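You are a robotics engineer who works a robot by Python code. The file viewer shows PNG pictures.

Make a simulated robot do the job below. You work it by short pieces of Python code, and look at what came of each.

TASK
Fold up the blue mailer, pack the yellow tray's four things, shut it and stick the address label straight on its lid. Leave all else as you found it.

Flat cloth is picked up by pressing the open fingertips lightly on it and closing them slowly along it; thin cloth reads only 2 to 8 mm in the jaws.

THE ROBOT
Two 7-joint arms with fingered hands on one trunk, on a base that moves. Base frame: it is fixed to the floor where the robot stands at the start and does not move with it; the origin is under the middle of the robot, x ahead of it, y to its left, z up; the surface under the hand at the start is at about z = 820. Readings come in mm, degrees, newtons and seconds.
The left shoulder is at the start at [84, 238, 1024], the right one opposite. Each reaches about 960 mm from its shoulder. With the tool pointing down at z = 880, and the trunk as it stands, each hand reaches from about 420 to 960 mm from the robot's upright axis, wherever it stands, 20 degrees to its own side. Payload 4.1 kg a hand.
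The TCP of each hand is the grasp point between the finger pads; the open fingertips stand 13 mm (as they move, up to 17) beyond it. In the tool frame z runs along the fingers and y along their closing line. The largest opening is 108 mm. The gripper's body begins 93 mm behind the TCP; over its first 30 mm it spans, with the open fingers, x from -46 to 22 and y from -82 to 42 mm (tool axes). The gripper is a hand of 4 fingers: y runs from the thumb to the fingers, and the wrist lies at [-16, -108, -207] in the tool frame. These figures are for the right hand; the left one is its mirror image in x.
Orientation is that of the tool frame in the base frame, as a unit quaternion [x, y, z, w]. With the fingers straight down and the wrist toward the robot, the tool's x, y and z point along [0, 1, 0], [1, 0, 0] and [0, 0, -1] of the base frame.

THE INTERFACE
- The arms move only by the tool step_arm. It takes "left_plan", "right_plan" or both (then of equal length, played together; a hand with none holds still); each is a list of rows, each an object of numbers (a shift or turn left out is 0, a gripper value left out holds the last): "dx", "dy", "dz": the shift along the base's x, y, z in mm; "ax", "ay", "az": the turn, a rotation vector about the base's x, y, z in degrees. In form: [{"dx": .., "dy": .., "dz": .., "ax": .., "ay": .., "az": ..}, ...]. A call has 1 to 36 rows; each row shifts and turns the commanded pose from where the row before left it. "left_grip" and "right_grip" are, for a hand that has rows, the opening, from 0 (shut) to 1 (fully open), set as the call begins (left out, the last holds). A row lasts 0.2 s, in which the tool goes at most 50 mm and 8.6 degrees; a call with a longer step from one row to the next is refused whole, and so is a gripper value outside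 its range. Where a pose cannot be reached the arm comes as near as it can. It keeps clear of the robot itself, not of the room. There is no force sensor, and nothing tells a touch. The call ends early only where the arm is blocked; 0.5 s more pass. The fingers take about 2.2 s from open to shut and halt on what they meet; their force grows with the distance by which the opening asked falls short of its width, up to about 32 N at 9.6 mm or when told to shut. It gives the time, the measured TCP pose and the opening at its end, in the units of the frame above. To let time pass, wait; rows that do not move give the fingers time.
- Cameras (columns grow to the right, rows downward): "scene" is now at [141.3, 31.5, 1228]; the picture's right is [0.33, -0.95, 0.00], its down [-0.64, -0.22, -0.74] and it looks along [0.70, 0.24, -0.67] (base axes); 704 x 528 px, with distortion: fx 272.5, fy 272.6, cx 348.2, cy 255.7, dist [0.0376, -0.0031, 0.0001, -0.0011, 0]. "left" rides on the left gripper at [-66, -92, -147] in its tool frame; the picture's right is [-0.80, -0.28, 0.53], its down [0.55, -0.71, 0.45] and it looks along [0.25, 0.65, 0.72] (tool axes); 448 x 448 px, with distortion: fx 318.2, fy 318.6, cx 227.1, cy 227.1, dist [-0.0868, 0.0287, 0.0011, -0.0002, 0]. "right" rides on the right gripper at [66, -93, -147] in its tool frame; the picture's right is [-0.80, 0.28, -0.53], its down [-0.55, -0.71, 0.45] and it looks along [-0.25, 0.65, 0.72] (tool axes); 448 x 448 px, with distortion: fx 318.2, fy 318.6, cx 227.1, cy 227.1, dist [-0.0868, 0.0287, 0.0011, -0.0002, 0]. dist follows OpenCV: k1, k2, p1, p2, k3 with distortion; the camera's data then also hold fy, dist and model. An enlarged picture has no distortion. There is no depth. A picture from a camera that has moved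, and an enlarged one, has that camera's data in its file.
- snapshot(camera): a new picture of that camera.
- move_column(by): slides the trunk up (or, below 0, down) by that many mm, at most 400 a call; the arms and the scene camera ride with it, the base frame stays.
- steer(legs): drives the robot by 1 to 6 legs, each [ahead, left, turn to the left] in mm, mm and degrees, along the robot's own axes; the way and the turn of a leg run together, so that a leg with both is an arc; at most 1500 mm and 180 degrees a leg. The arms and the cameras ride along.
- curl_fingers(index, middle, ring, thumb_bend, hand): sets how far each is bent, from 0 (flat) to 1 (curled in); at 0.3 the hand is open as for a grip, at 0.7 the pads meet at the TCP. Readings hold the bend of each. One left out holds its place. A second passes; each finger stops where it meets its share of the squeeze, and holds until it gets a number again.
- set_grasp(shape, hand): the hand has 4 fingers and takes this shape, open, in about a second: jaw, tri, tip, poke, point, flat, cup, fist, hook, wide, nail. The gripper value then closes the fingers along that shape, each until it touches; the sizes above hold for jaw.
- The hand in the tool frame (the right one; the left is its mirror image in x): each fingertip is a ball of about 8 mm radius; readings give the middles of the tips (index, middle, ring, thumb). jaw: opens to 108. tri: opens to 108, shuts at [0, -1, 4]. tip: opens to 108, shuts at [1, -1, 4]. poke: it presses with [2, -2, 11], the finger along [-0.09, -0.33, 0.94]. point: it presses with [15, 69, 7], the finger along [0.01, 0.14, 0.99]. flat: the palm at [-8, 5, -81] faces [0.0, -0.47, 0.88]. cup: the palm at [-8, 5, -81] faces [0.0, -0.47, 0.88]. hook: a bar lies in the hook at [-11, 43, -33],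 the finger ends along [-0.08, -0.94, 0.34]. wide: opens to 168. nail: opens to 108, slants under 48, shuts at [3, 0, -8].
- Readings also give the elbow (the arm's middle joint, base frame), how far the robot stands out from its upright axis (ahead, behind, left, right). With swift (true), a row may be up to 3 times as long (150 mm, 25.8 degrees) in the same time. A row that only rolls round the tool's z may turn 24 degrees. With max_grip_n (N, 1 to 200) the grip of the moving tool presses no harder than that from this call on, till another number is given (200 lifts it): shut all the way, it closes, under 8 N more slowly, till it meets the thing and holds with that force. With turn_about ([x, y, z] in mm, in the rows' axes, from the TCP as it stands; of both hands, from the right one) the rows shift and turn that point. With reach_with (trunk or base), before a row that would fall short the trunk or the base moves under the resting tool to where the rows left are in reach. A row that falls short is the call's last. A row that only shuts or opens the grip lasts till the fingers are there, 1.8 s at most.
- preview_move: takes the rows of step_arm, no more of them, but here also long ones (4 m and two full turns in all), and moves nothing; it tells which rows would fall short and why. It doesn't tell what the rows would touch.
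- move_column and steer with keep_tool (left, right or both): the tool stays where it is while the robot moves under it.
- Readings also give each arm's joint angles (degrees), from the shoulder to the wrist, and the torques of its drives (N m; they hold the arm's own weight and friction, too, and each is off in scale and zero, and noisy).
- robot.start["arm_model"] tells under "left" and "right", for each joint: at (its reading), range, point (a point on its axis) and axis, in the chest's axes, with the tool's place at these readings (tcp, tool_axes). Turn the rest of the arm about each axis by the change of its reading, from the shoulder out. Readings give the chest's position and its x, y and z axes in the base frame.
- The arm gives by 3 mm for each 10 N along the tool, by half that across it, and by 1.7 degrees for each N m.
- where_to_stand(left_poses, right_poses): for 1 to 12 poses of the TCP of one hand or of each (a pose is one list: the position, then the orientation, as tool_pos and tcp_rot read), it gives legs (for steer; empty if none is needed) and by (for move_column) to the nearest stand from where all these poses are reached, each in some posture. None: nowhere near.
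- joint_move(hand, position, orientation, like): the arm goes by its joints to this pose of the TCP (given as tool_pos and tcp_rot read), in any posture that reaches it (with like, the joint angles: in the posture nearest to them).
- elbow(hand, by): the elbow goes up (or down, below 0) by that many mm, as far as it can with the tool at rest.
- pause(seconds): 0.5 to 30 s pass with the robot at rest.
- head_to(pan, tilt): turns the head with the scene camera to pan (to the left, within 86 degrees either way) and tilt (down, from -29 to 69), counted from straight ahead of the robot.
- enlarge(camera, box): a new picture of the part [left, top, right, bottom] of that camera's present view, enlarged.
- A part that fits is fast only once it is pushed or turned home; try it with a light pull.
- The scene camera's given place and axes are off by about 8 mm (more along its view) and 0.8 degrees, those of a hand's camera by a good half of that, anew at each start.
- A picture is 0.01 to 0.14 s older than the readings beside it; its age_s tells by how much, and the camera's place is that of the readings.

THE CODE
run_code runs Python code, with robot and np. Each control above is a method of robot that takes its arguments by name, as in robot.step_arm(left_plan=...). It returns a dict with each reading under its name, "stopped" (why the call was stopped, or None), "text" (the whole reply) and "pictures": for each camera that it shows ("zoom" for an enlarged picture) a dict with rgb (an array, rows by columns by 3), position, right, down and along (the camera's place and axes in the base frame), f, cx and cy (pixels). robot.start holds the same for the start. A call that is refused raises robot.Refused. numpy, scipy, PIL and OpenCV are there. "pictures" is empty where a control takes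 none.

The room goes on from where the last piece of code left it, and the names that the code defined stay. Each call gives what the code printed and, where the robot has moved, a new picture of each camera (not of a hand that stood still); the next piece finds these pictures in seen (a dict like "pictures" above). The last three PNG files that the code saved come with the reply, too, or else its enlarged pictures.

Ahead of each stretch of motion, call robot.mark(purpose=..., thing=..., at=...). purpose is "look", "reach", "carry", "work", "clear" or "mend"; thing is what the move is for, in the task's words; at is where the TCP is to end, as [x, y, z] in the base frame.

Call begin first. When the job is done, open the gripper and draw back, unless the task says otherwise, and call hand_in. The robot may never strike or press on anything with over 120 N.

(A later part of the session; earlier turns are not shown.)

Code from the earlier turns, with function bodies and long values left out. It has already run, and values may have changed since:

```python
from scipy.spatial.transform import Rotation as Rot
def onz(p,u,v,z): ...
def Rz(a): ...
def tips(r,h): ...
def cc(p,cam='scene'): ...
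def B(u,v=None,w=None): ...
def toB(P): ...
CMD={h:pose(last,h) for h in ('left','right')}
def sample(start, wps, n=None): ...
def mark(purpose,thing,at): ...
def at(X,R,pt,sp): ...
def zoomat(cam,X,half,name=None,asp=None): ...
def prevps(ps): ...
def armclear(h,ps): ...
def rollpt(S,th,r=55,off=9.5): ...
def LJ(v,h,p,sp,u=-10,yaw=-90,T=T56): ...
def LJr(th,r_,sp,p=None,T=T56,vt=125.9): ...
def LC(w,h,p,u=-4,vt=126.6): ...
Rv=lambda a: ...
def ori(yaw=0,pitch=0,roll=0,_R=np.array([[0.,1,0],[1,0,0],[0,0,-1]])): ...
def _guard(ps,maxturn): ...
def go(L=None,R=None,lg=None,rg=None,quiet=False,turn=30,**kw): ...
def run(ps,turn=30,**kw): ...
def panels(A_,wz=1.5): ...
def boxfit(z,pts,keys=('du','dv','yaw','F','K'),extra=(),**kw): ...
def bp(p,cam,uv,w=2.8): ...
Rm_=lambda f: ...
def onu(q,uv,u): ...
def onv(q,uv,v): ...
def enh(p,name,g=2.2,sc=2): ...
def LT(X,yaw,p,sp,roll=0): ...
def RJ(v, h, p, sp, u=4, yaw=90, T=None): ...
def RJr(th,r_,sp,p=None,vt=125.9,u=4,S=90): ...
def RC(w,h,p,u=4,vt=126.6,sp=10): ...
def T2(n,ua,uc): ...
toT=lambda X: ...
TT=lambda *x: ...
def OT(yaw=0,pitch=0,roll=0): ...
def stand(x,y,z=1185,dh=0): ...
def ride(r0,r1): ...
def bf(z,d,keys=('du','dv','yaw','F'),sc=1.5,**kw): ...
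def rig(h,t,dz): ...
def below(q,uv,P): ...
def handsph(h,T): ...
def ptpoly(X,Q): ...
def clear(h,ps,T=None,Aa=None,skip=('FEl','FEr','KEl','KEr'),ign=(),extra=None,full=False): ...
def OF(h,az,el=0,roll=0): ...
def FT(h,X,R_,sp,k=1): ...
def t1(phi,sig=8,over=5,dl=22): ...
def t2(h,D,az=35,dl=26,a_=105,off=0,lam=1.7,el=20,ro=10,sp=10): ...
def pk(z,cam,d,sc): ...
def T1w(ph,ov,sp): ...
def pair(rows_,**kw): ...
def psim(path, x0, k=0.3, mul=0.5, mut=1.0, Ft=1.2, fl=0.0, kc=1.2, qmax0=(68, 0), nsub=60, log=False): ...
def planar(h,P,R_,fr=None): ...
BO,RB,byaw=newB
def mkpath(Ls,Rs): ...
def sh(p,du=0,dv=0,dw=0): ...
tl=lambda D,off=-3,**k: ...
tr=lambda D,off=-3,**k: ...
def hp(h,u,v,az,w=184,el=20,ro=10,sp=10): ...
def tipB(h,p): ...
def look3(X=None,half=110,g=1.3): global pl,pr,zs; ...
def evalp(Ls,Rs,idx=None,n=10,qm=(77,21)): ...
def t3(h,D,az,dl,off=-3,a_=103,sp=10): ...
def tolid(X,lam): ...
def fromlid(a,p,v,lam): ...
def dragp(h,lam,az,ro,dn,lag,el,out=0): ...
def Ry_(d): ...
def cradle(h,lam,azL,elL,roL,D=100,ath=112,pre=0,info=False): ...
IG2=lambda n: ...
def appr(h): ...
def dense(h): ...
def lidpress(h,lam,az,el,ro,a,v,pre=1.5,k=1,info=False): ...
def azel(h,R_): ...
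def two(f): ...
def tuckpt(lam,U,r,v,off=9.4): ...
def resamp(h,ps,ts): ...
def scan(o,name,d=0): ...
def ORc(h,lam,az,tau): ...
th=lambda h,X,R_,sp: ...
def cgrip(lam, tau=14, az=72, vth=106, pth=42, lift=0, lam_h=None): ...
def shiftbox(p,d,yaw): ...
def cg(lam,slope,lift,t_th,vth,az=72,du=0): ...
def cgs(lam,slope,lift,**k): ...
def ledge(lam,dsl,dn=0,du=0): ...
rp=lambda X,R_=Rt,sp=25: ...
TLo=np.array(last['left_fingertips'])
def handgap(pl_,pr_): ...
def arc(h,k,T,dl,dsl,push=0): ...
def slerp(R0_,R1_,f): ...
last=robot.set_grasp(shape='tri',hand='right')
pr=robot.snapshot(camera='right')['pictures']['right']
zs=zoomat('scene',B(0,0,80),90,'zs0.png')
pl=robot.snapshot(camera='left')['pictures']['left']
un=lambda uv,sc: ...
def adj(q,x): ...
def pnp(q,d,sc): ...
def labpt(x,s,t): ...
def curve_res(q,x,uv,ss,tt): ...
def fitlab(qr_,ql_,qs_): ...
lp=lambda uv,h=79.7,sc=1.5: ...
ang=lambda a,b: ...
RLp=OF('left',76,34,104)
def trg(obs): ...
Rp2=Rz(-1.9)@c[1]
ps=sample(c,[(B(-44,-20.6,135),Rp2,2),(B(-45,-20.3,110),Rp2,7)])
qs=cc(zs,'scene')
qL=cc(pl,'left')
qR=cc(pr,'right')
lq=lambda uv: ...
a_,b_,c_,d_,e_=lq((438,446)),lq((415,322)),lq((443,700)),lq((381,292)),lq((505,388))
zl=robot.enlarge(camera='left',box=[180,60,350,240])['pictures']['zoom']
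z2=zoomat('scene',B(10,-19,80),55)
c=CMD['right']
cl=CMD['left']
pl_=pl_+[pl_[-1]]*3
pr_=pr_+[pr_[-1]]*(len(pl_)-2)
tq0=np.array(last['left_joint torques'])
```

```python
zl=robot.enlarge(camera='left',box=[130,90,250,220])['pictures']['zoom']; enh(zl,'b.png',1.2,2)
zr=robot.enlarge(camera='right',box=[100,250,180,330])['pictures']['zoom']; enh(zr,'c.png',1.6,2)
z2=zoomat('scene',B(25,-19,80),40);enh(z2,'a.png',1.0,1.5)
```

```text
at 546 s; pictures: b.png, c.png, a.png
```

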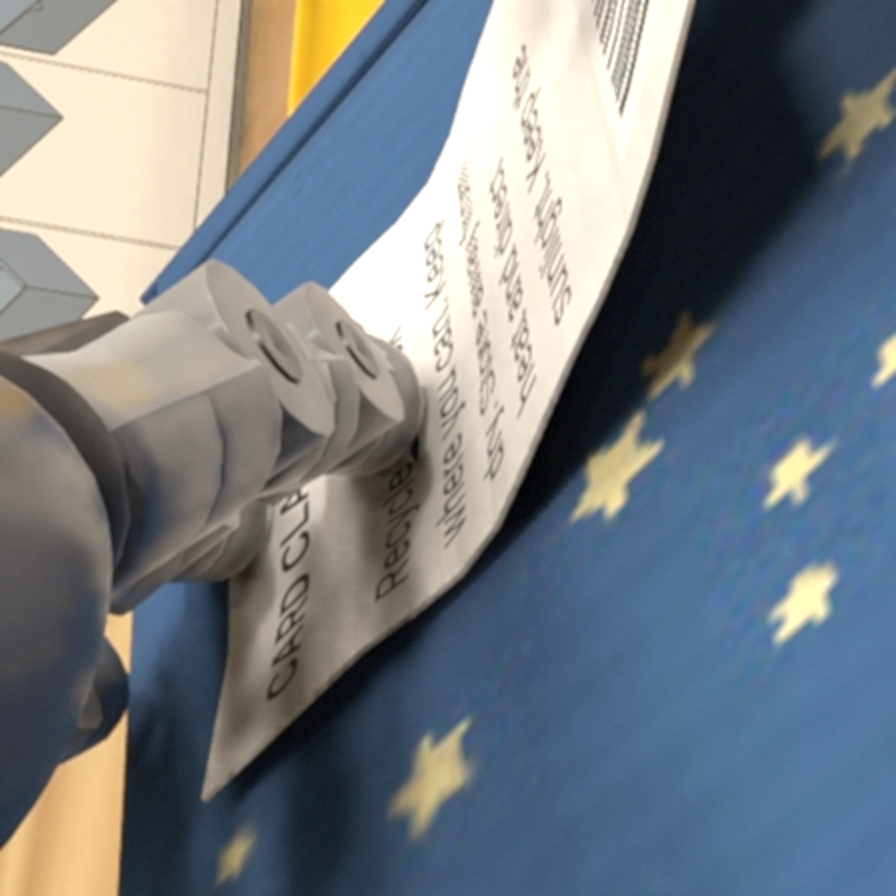

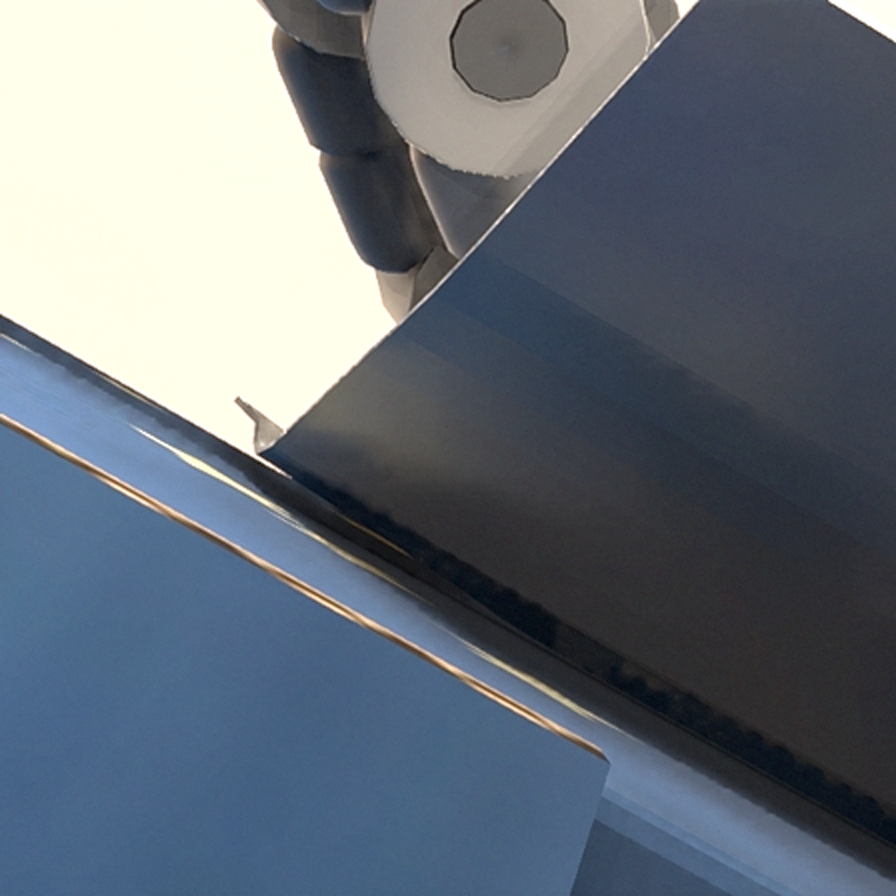

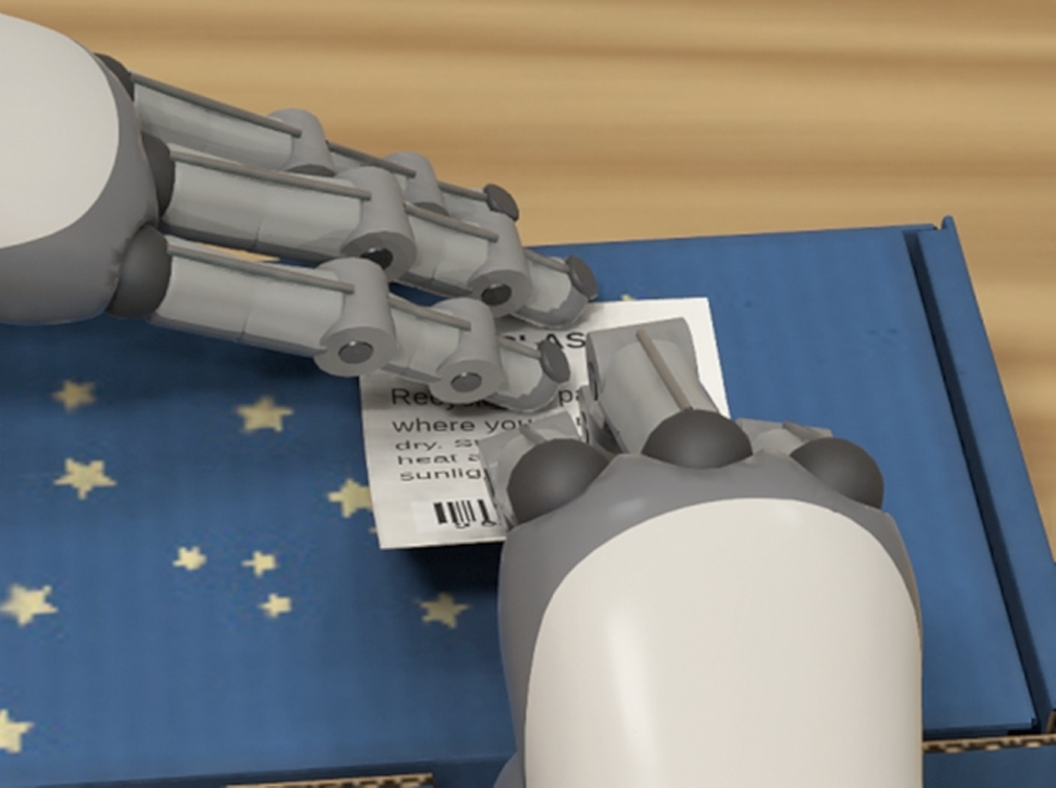

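```python
c=CMD['right'];cl=CMD['left']
pr_=[c,c,c]+sample(c,[sh(c,-10,0,0)+(3.5,),sh(c,-26,0,1)+(8,)])
pl_=sample(cl,[at(B(22,-16,77),RLp,TLo[0],2)],2);pl_=pl_+[pl_[-1]]*(len(pr_)-2)
mark('clear','address label',pr_[-1][0])
run({'left':pl_,'right':pr_},rg=0.11)
print(np.array(last['left_joint torques'])-tq0)
look3(B(0,-19,80),80)
```

```text
t 548.3 stopped None
  left B [30.6 84.7 46.2] err [-0.1 -3.6  2.4] [-1.3 -0.1 -0.2] fingers 161.9 q [51, 39, -45, 92, 76, -59, -35]
     tips [[20.9, -20.1, 85.6], [45.9, -28.1, 85.0], [68.6, -14.5, 88.3], [32.8, 150.4, 41.6]]
  right B [-68.5 -20.9 111.5] err [ 2.5 -0.6  0.5] [-0.1  0.  -0.2] tri 13.7 q [14, 14, -45, 101, -81, -46, 91]
     tips [[-58.7, -11.3, 122.3], [-59.6, -30.1, 122.3], [-126.6, -48.2, 126.9], [-72.7, -22.1, 93.4]]
  elbows [-270.  431.  209.] [-523. -271.    6.]
[-3.17  0.64 -2.59 -2.22 -0.77 -0.69 -0.02]
at 548 s; pictures: scene, right, a.png, b.png, c.png
```

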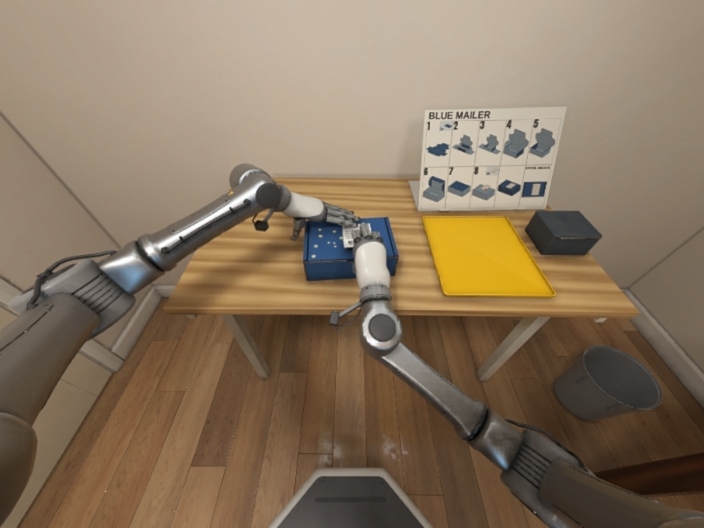

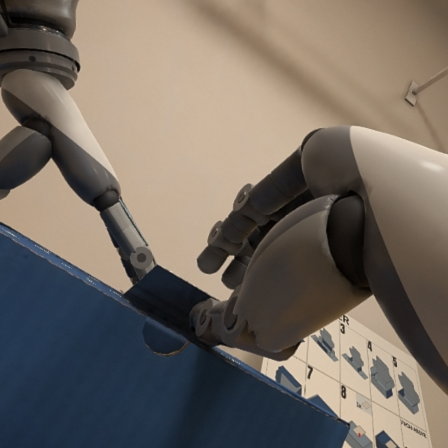

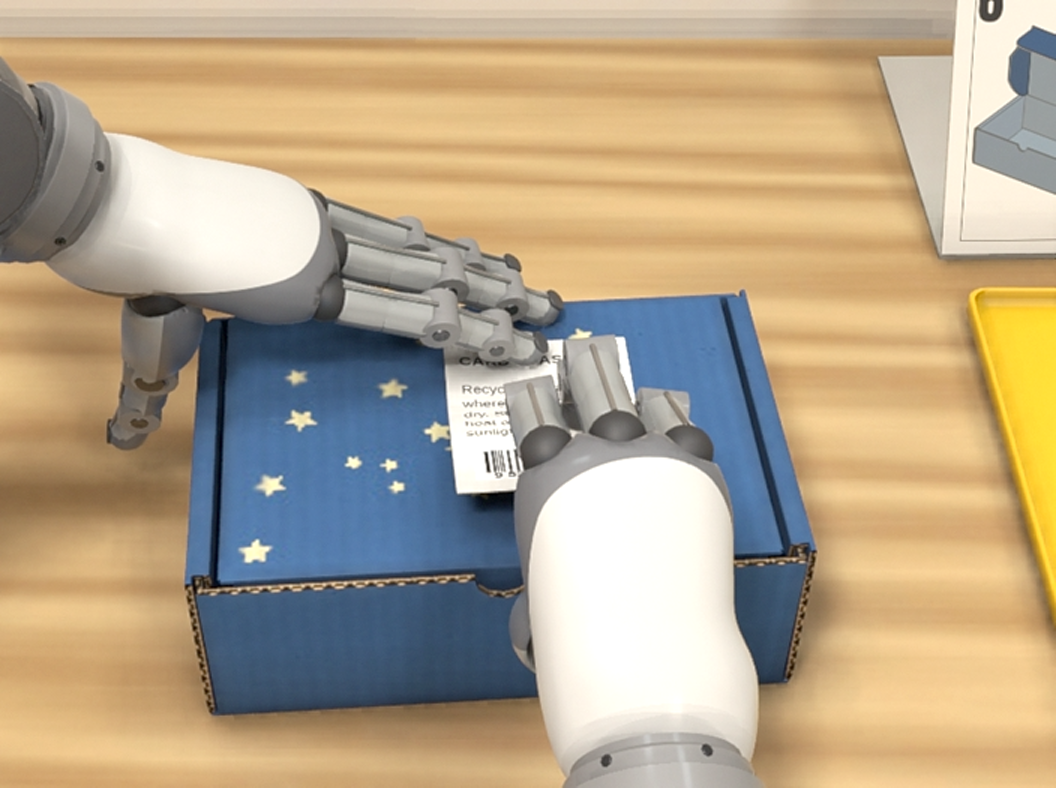

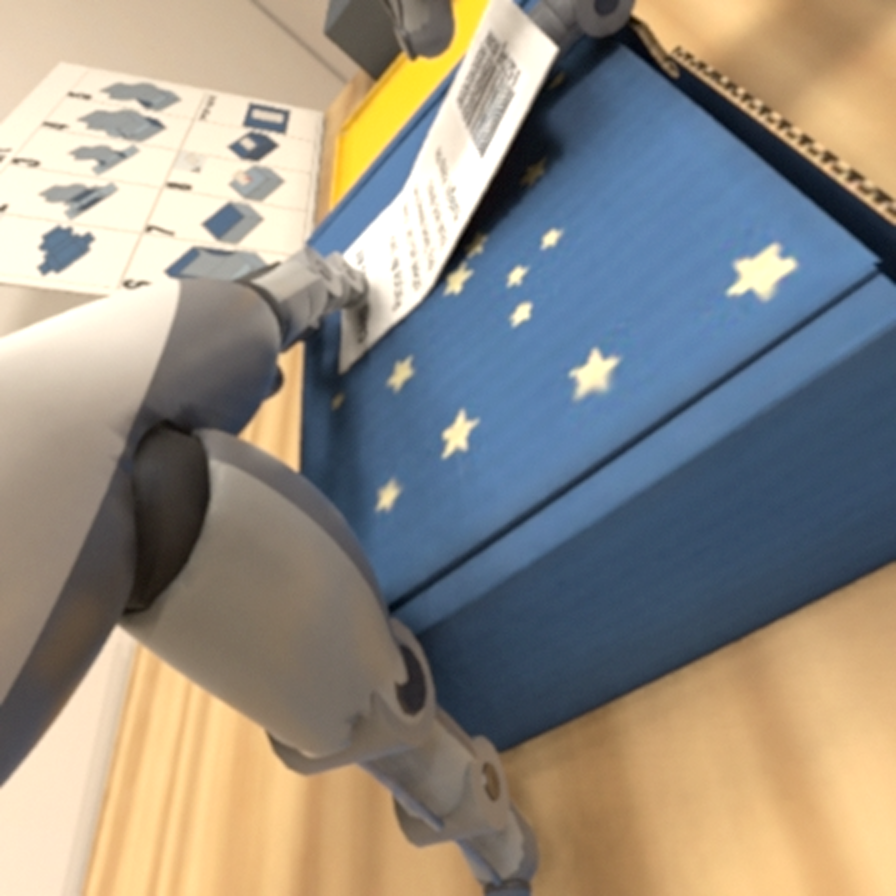

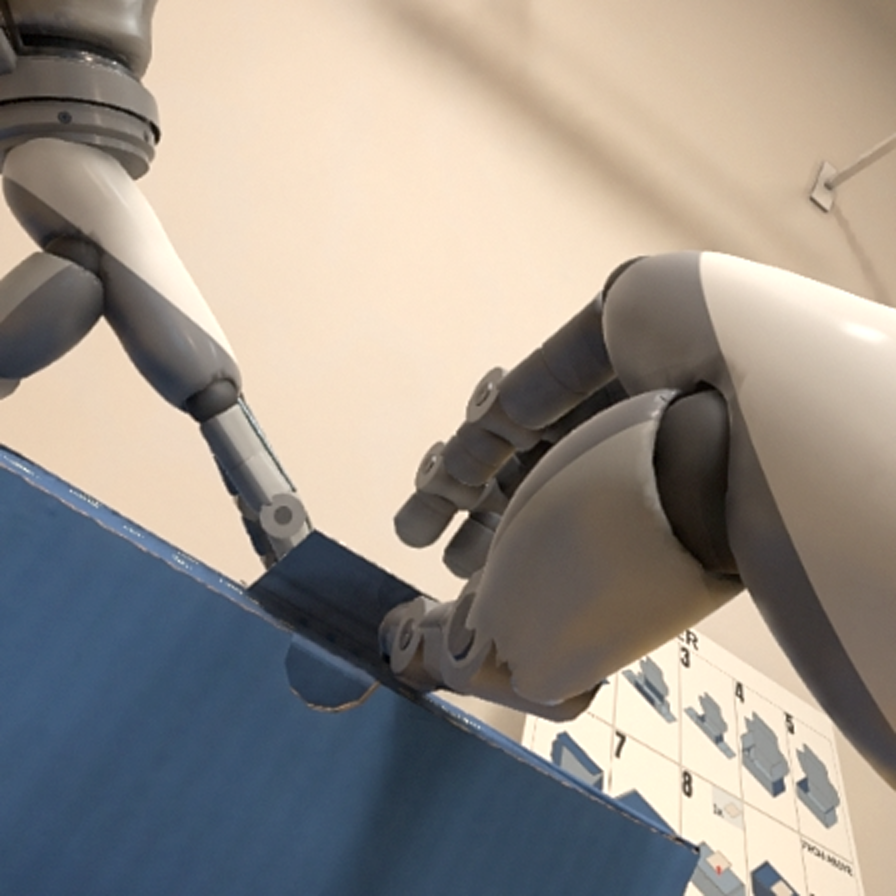

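```python
zl=robot.enlarge(camera='left',box=[200,0,330,130])['pictures']['zoom']; enh(zl,'b.png',1.2,2)
zr=robot.enlarge(camera='right',box=[140,255,250,365])['pictures']['zoom']; enh(zr,'c.png',2.2,2)
z2=zoomat('scene',B(-10,-19,80),55);enh(z2,'a.png',1.0,1.5)
qs=cc(zs,'scene')
print([lp(uv).round(1) for uv in [(228,319),(722,294),(217,583),(783,553)]])
print([lp(uv).round(1) for uv in [(443,347),(626,337)]])
print(last['right_joint torques'],last['right_fingertips'],last['right_bend'])
```

```text
[array([ 58.6, 104.7,  79.7]), array([  58. , -107.8,   79.7]), array([-94.4, 106. ,  79.7]), array([ -96.6, -103.9,   79.7])]
[array([32.6, 14.6, 79.7]), array([ 32.7, -62.6,  79.7])]
[15.6, -0.54, 2.33, 7.55, -1.15, 0.0, 0.12] [[9.8, 13.7, 4.8], [-9.0, 13.5, 4.0], [-27.6, -8.3, -59.3], [-1.3, -18.3, 3.3]] [0.65, 0.65, 0.95, 0.64]
at 548 s; pictures: b.png, c.png, a.png
```

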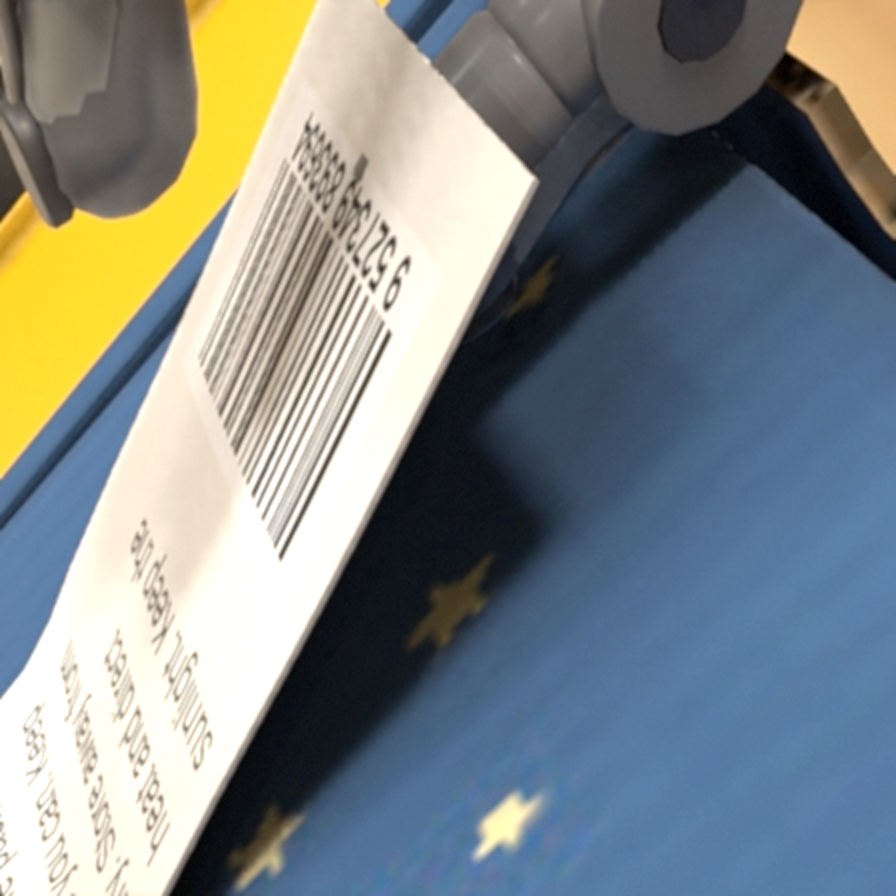

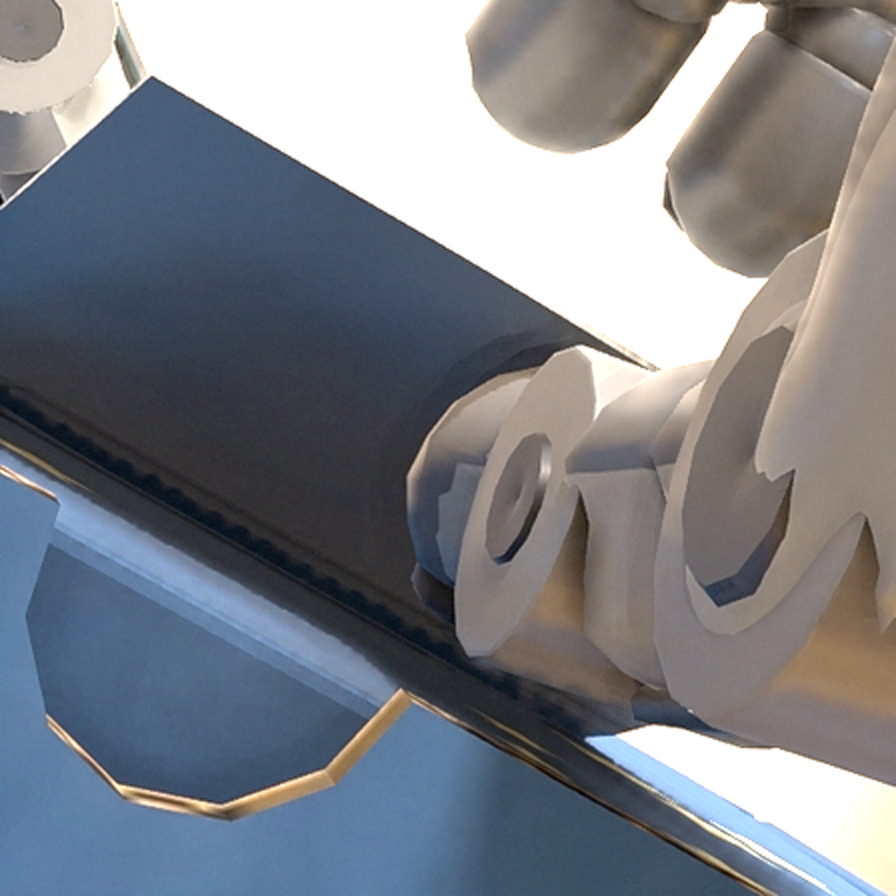

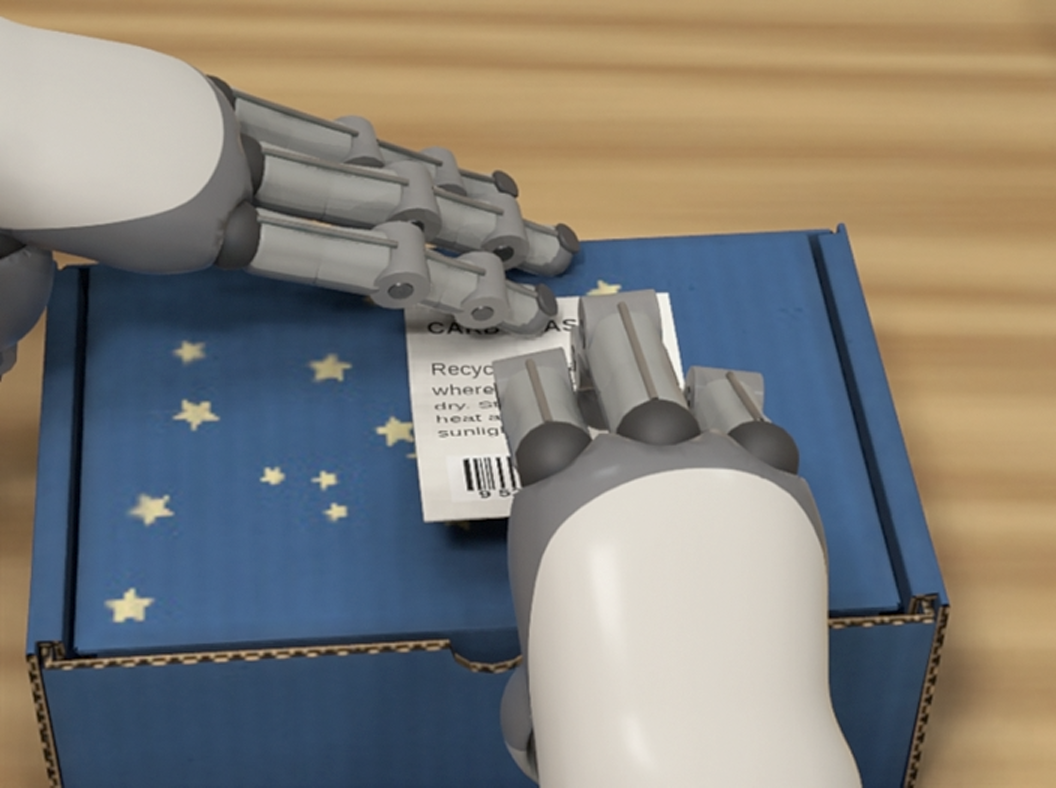

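```python
qs=cc(z2,'scene');qr=cc(zr,'right');ql=cc(zl,'left')
print('near-left',trg([(qs,(424,521),1.5),(ql,(537,181),2),(qr,(152,76),2)]))
c=CMD['right'];R0=c[1];thb=np.array([-0.3,-16.5,3.0])
print('thumb cmd',toB(c[0]+R0@thb))
vax=RB@np.array([0,1.,0])
Rq=lambda d:Rot.from_rotvec(vax*np.radians(d)).as_matrix()@R0
print((RB.T@Rq(35))[:,2])
v0=toB(c[0]+R0@thb)[1]
wp=[at(B(-71.5,v0,90.5),Rq(5),thb,3),at(B(-73,v0,89),Rq(15),thb,3),at(B(-75.5,v0,89),Rq(27),thb,3),at(B(-77.5,v0,89),Rq(38),thb,3)]
ps=[]
s_=c
for w,n in zip(wp,(2,2,3,3)):
    ps+=sample(s_,[w],n);s_=ps[-1]
print(prevps({'right':ps})[:600]);print(armclear('right',ps))
```

```text
near-left (array([-79. ,  15.9, 103.3]), [0.4, 0.4, 0.4])
thumb cmd [-74.69 -20.44  94.64]
[ 0.53 -0.   -0.85]
every row is in reach
right fingertips at the last pose, as now bent (base frame): [[431.0, 368.0, 922.0], [436.0, 350.0, 923.0], [392.0, 319.0, 968.0], [405.0, 350.0, 907.0]]
(149, array([ 26.,   9., -44., 114., -24., -80.,  48.]))
at 548 s; pictures: scene
```

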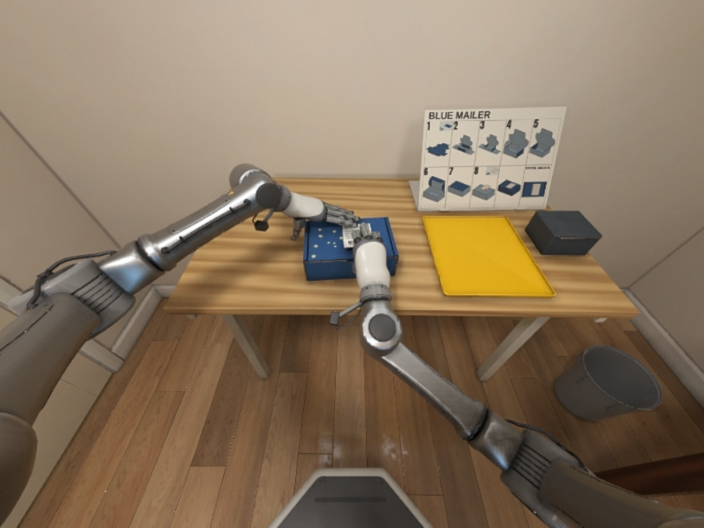

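```python
print([j['range'] for j in robot.start['arm_model']['right']['joints']] if 'joints' in robot.start['arm_model']['right'] else robot.start['arm_model']['right'].keys())
mark('clear','address label',ps[-1][0])
run({'right':ps},turn=45)
print(last['left_joint torques'],last['right_fingertips'])
look3(B(-15,-19,80),80)
```

```text
dict_keys(['at', 'range', 'point', 'axis', 'slides', 'tcp', 'tool_axes'])
t 551.6 stopped None
  left B [31.  84.4 46.3] err [ 0.3 -3.9  2.5] [-1.2 -0.  -0. ] fingers 162.6 q [51, 39, -45, 92, 76, -59, -35]
     tips [[22.4, -21.2, 85.1], [47.9, -29.0, 84.5], [69.4, -14.7, 88.2], [32.8, 150.1, 41.8]]
  right B [-62.5 -20.9  99.8] err [ 2.  -0.6  0.2] [ 0.1 -0.2 -0. ] tri 11.8 q [28, 12, -46, 115, -23, -81, 52]
     tips [[-48.1, -11.2, 102.3], [-48.9, -30.0, 102.8], [-99.0, -48.4, 147.4], [-75.2, -20.6, 89.6]]
  elbows [-270.  431.  209.] [-435. -254.   43.]
[19.9, 7.78, 6.59, 2.38, -1.2, 0.21, 0.01] [[9.8, 13.7, 4.8], [-9.0, 13.5, 4.0], [-27.6, -8.3, -59.3], [0.1, -16.0, 2.7]]
at 552 s; pictures: scene, right, a.png, b.png, c.png
```

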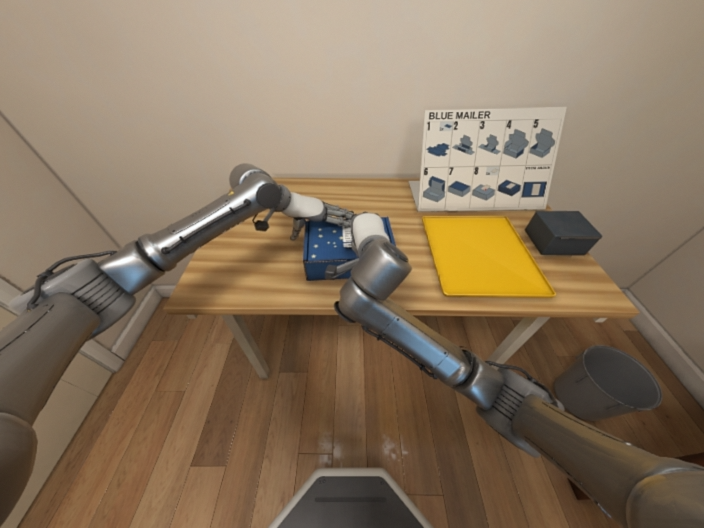

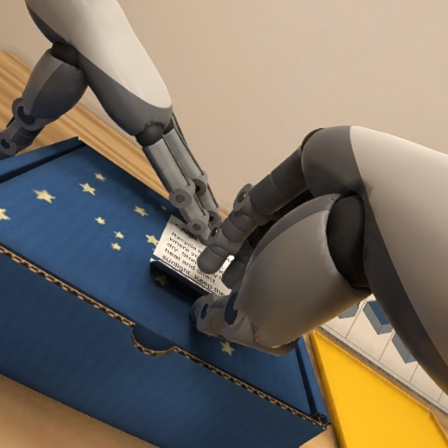

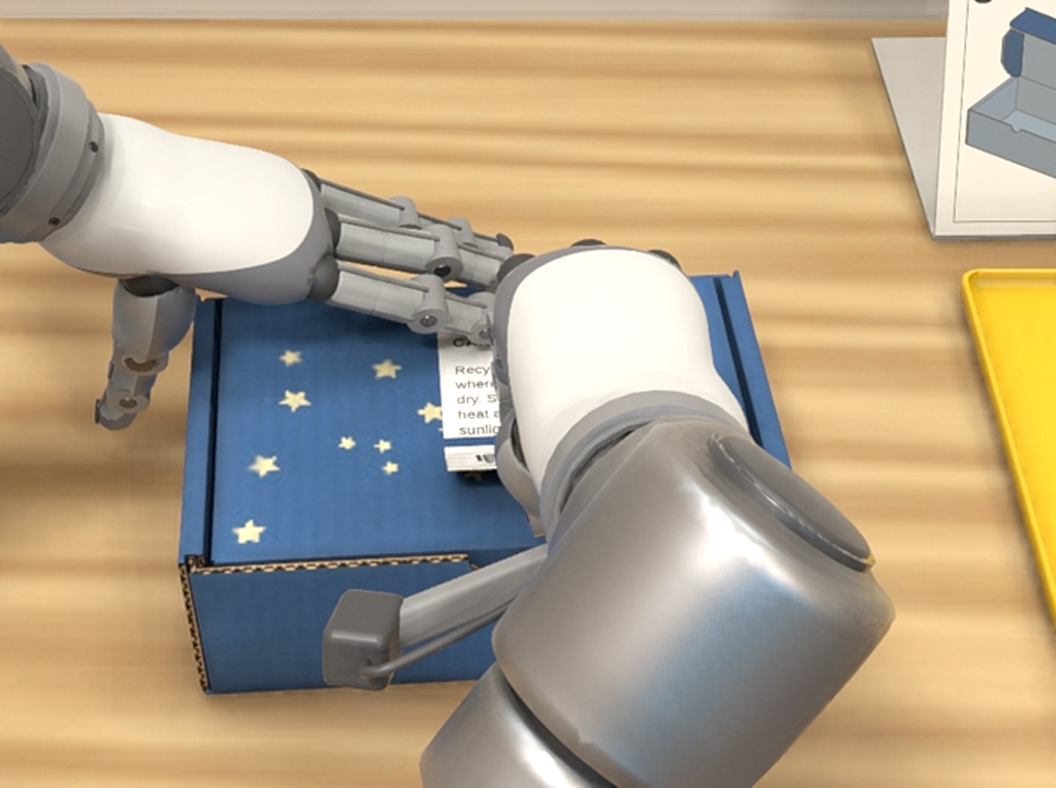

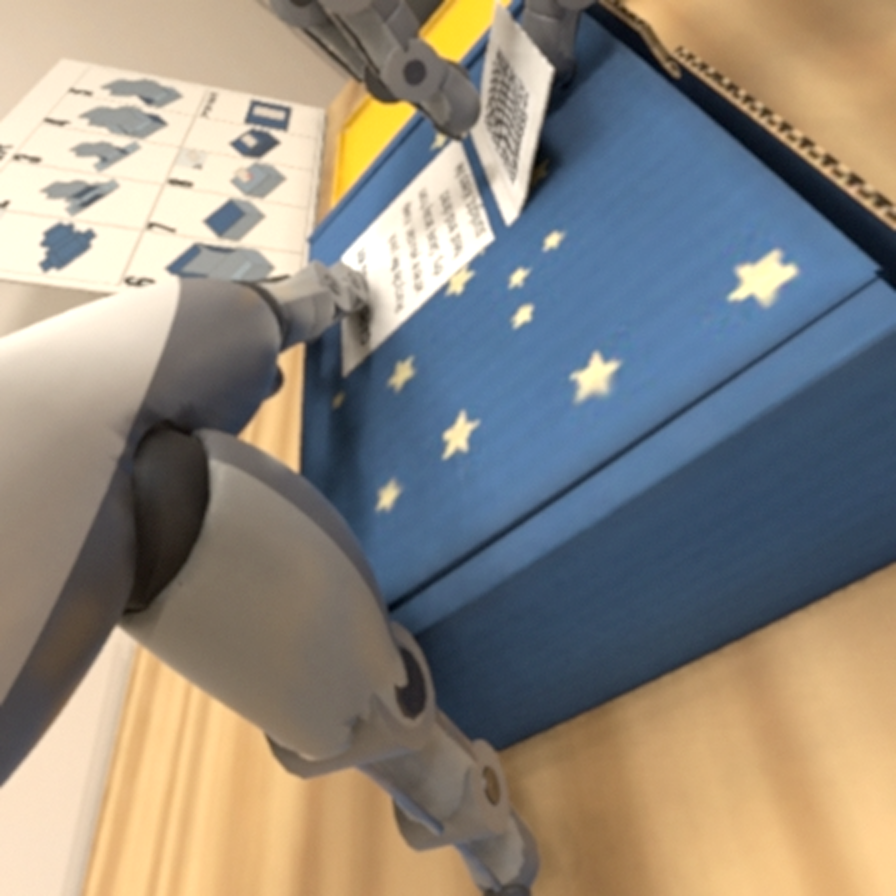

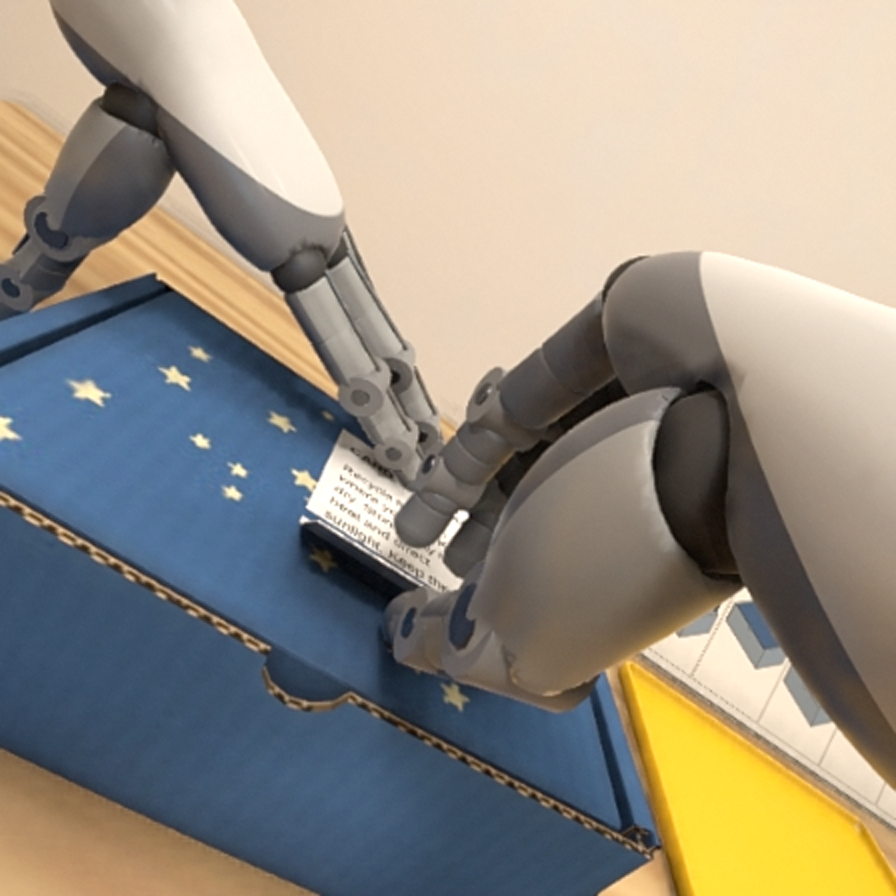

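```python
zl=robot.enlarge(camera='left',box=[190,0,320,130])['pictures']['zoom']; enh(zl,'b.png',1.1,2)
zr=robot.enlarge(camera='right',box=[135,225,245,335])['pictures']['zoom']; enh(zr,'c.png',1.6,2)
z2=zoomat('scene',B(-40,0,80),30);enh(z2,'a.png',1.0,1.5)
```

```text
at 552 s; pictures: b.png, c.png, a.png
```

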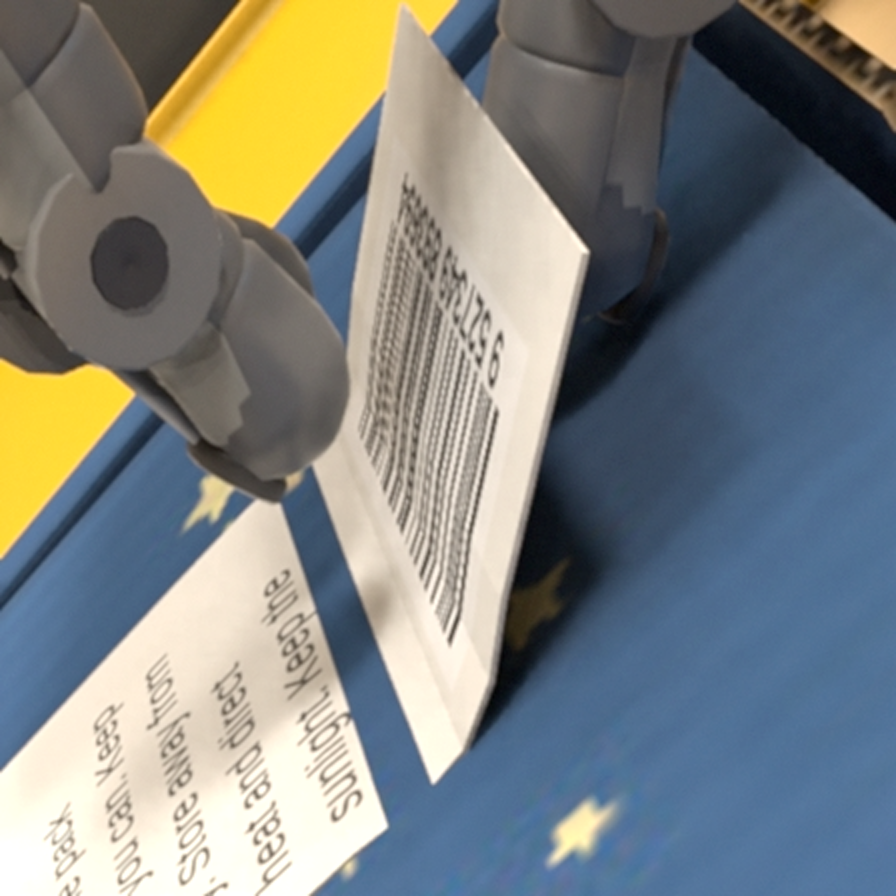

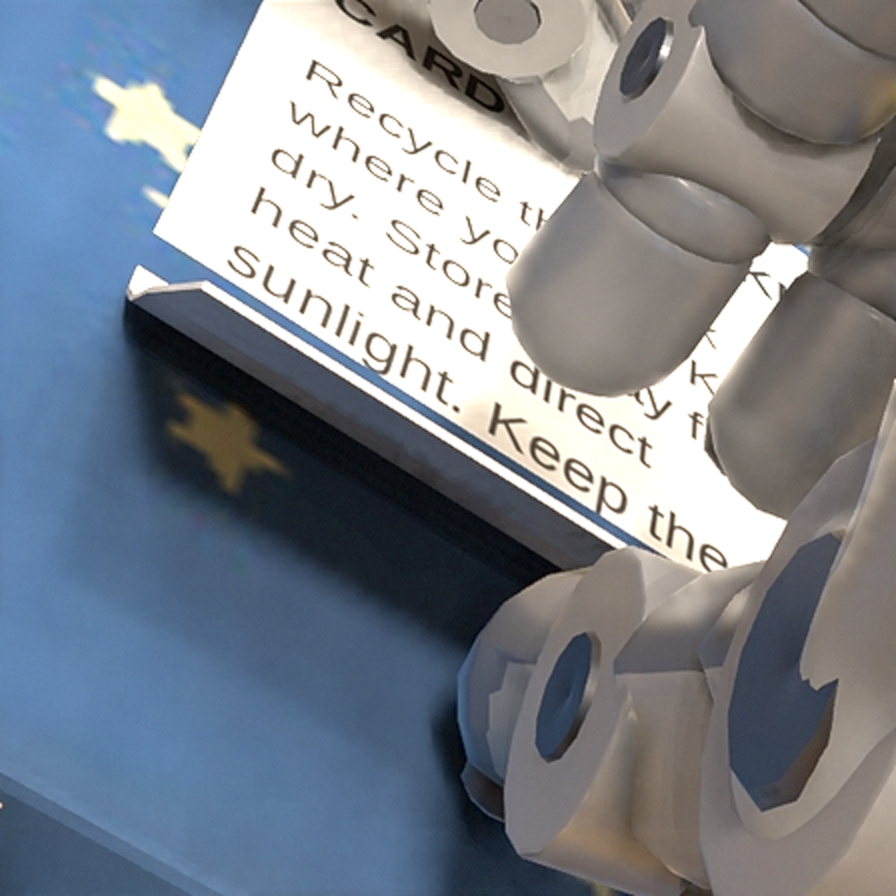

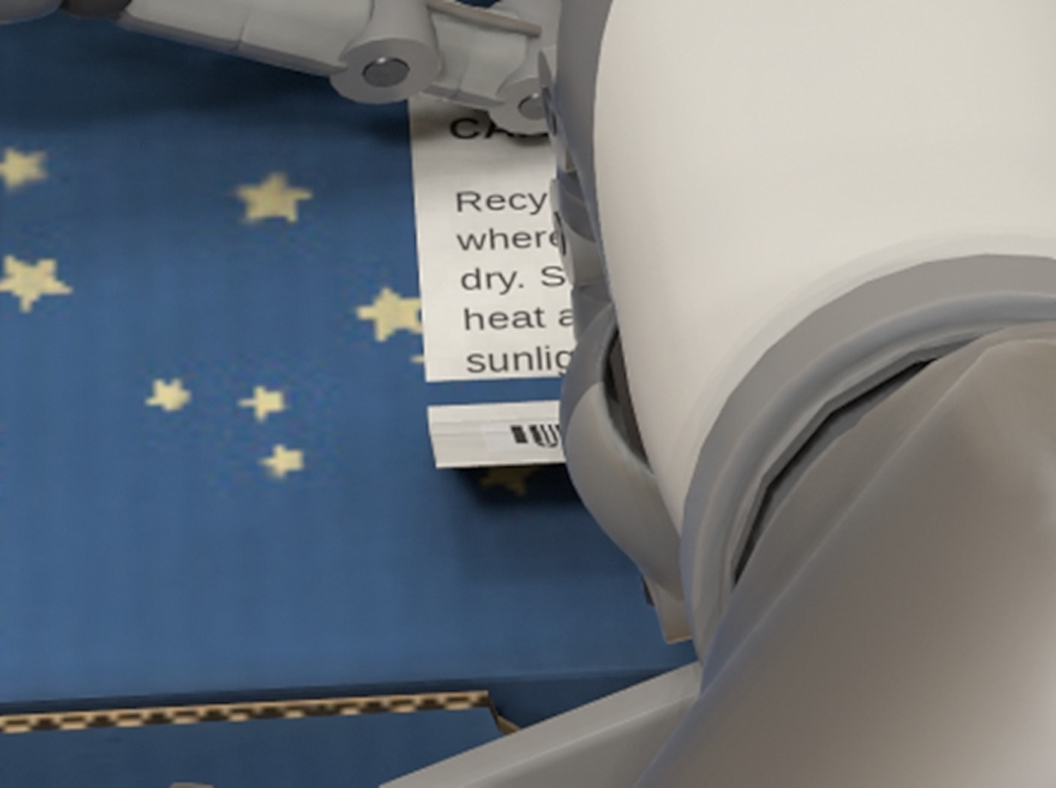

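```python
qs=cc(z2,'scene');qr=cc(zr,'right');ql=cc(zl,'left')
print('near-left',trg([(qs,(436,467),1.5),(ql,(588,251),2),(qr,(205,283),2)]))
print('band near',trg([(qs,(428,407),1.5),(ql,(434,784),2),(qr,(137,265),2)]))
print('band far',trg([(qs,(426,382),1.5),(ql,(388,826),2),(qr,(153,232),2)]))
print('kink',trg([(qs,(430,428),1.5),(ql,(493,685),2),(qr,(130,293),2)]))
print([toB(t).round(1) for t in tips(last,'right')])
print(robot.start['arm_model']['right']['range'])
```

```text
near-left (array([-74.9,  17.1, 102. ]), [0.4, 1.5, 1.2])
band near (array([-40.2,  16.3,  80.2]), [0.2, 1.6, 1.4])
band far (array([-34.9,  16.2,  80.3]), [0.2, 1.6, 1.4])
kink (array([-49. ,  16.7,  83.3]), [0.5, 1.1, 1.6])
[array([-48.1, -11.2, 102.3]), array([-48.9, -30. , 102.8]), array([-99. , -48.4, 147.4]), array([-75.2, -20.6,  89.6])]
[[-66.0, 170.0], [-23.0, 147.0], [-147.0, 147.0], [2.0, 144.0], [-164.0, 164.0], [-115.0, 115.0], [-172.0, 172.0]]
at 552 s; pictures: none, as the robot has not moved
```

```python
c=CMD['right']
ps=sample(c,[at(B(-79.5,v0,89),Rq(46),thb,3)],2)
ps+=sample(ps[-1],[at(B(-84.5,v0,89.3),Rq(50),thb,3)],2)
print(prevps({'right':ps})[:100]);print(armclear('right',ps))
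mark('clear','address label',ps[-1][0])
run({'right':ps},turn=45)
print(last['left_joint torques'],last['right_fingertips'])
look3(B(-15,-19,80),80)
zl=robot.enlarge(camera='left',box=[190,0,320,130])['pictures']['zoom']; enh(zl,'b.png',1.1,2)
```

```text
every row is in reach
right fingertips at the last pose, as now bent (base frame): [[427.0, 366.0, 9
(194, array([ 31.,   7., -40., 114., -12., -92.,  44.]))
t 552.8 stopped None
  left B [31.1 84.5 46.3] err [ 0.4 -3.8  2.5] [-1.2 -0.  -0. ] fingers 161.8 q [51, 39, -45, 93, 76, -59, -35]
     tips [[22.5, -21.1, 85.1], [48.0, -29.0, 84.5], [69.5, -14.7, 88.2], [33.5, 149.6, 41.5]]
  right B [-68.  -19.9  96.3] err [ 1.6  0.4 -0.7] [ 0.2 -0.2 -0.1] tri 11.1 q [34, 13, -45, 115, -8, -93, 51]
     tips [[-53.4, -10.2, 95.8], [-54.0, -29.0, 96.4], [-93.8, -47.4, 150.3], [-81.8, -20.0, 89.5]]
  elbows [-270.  431.  209.] [-401. -255.   63.]
[20.72, 7.78, 6.57, 2.14, -1.07, -0.01, -0.05] [[9.8, 13.7, 4.8], [-9.0, 13.5, 4.0], [-27.6, -8.3, -59.3], [-0.3, -15.2, 2.4]]
at 553 s; pictures: scene, right, a.png, c.png, b.png
```

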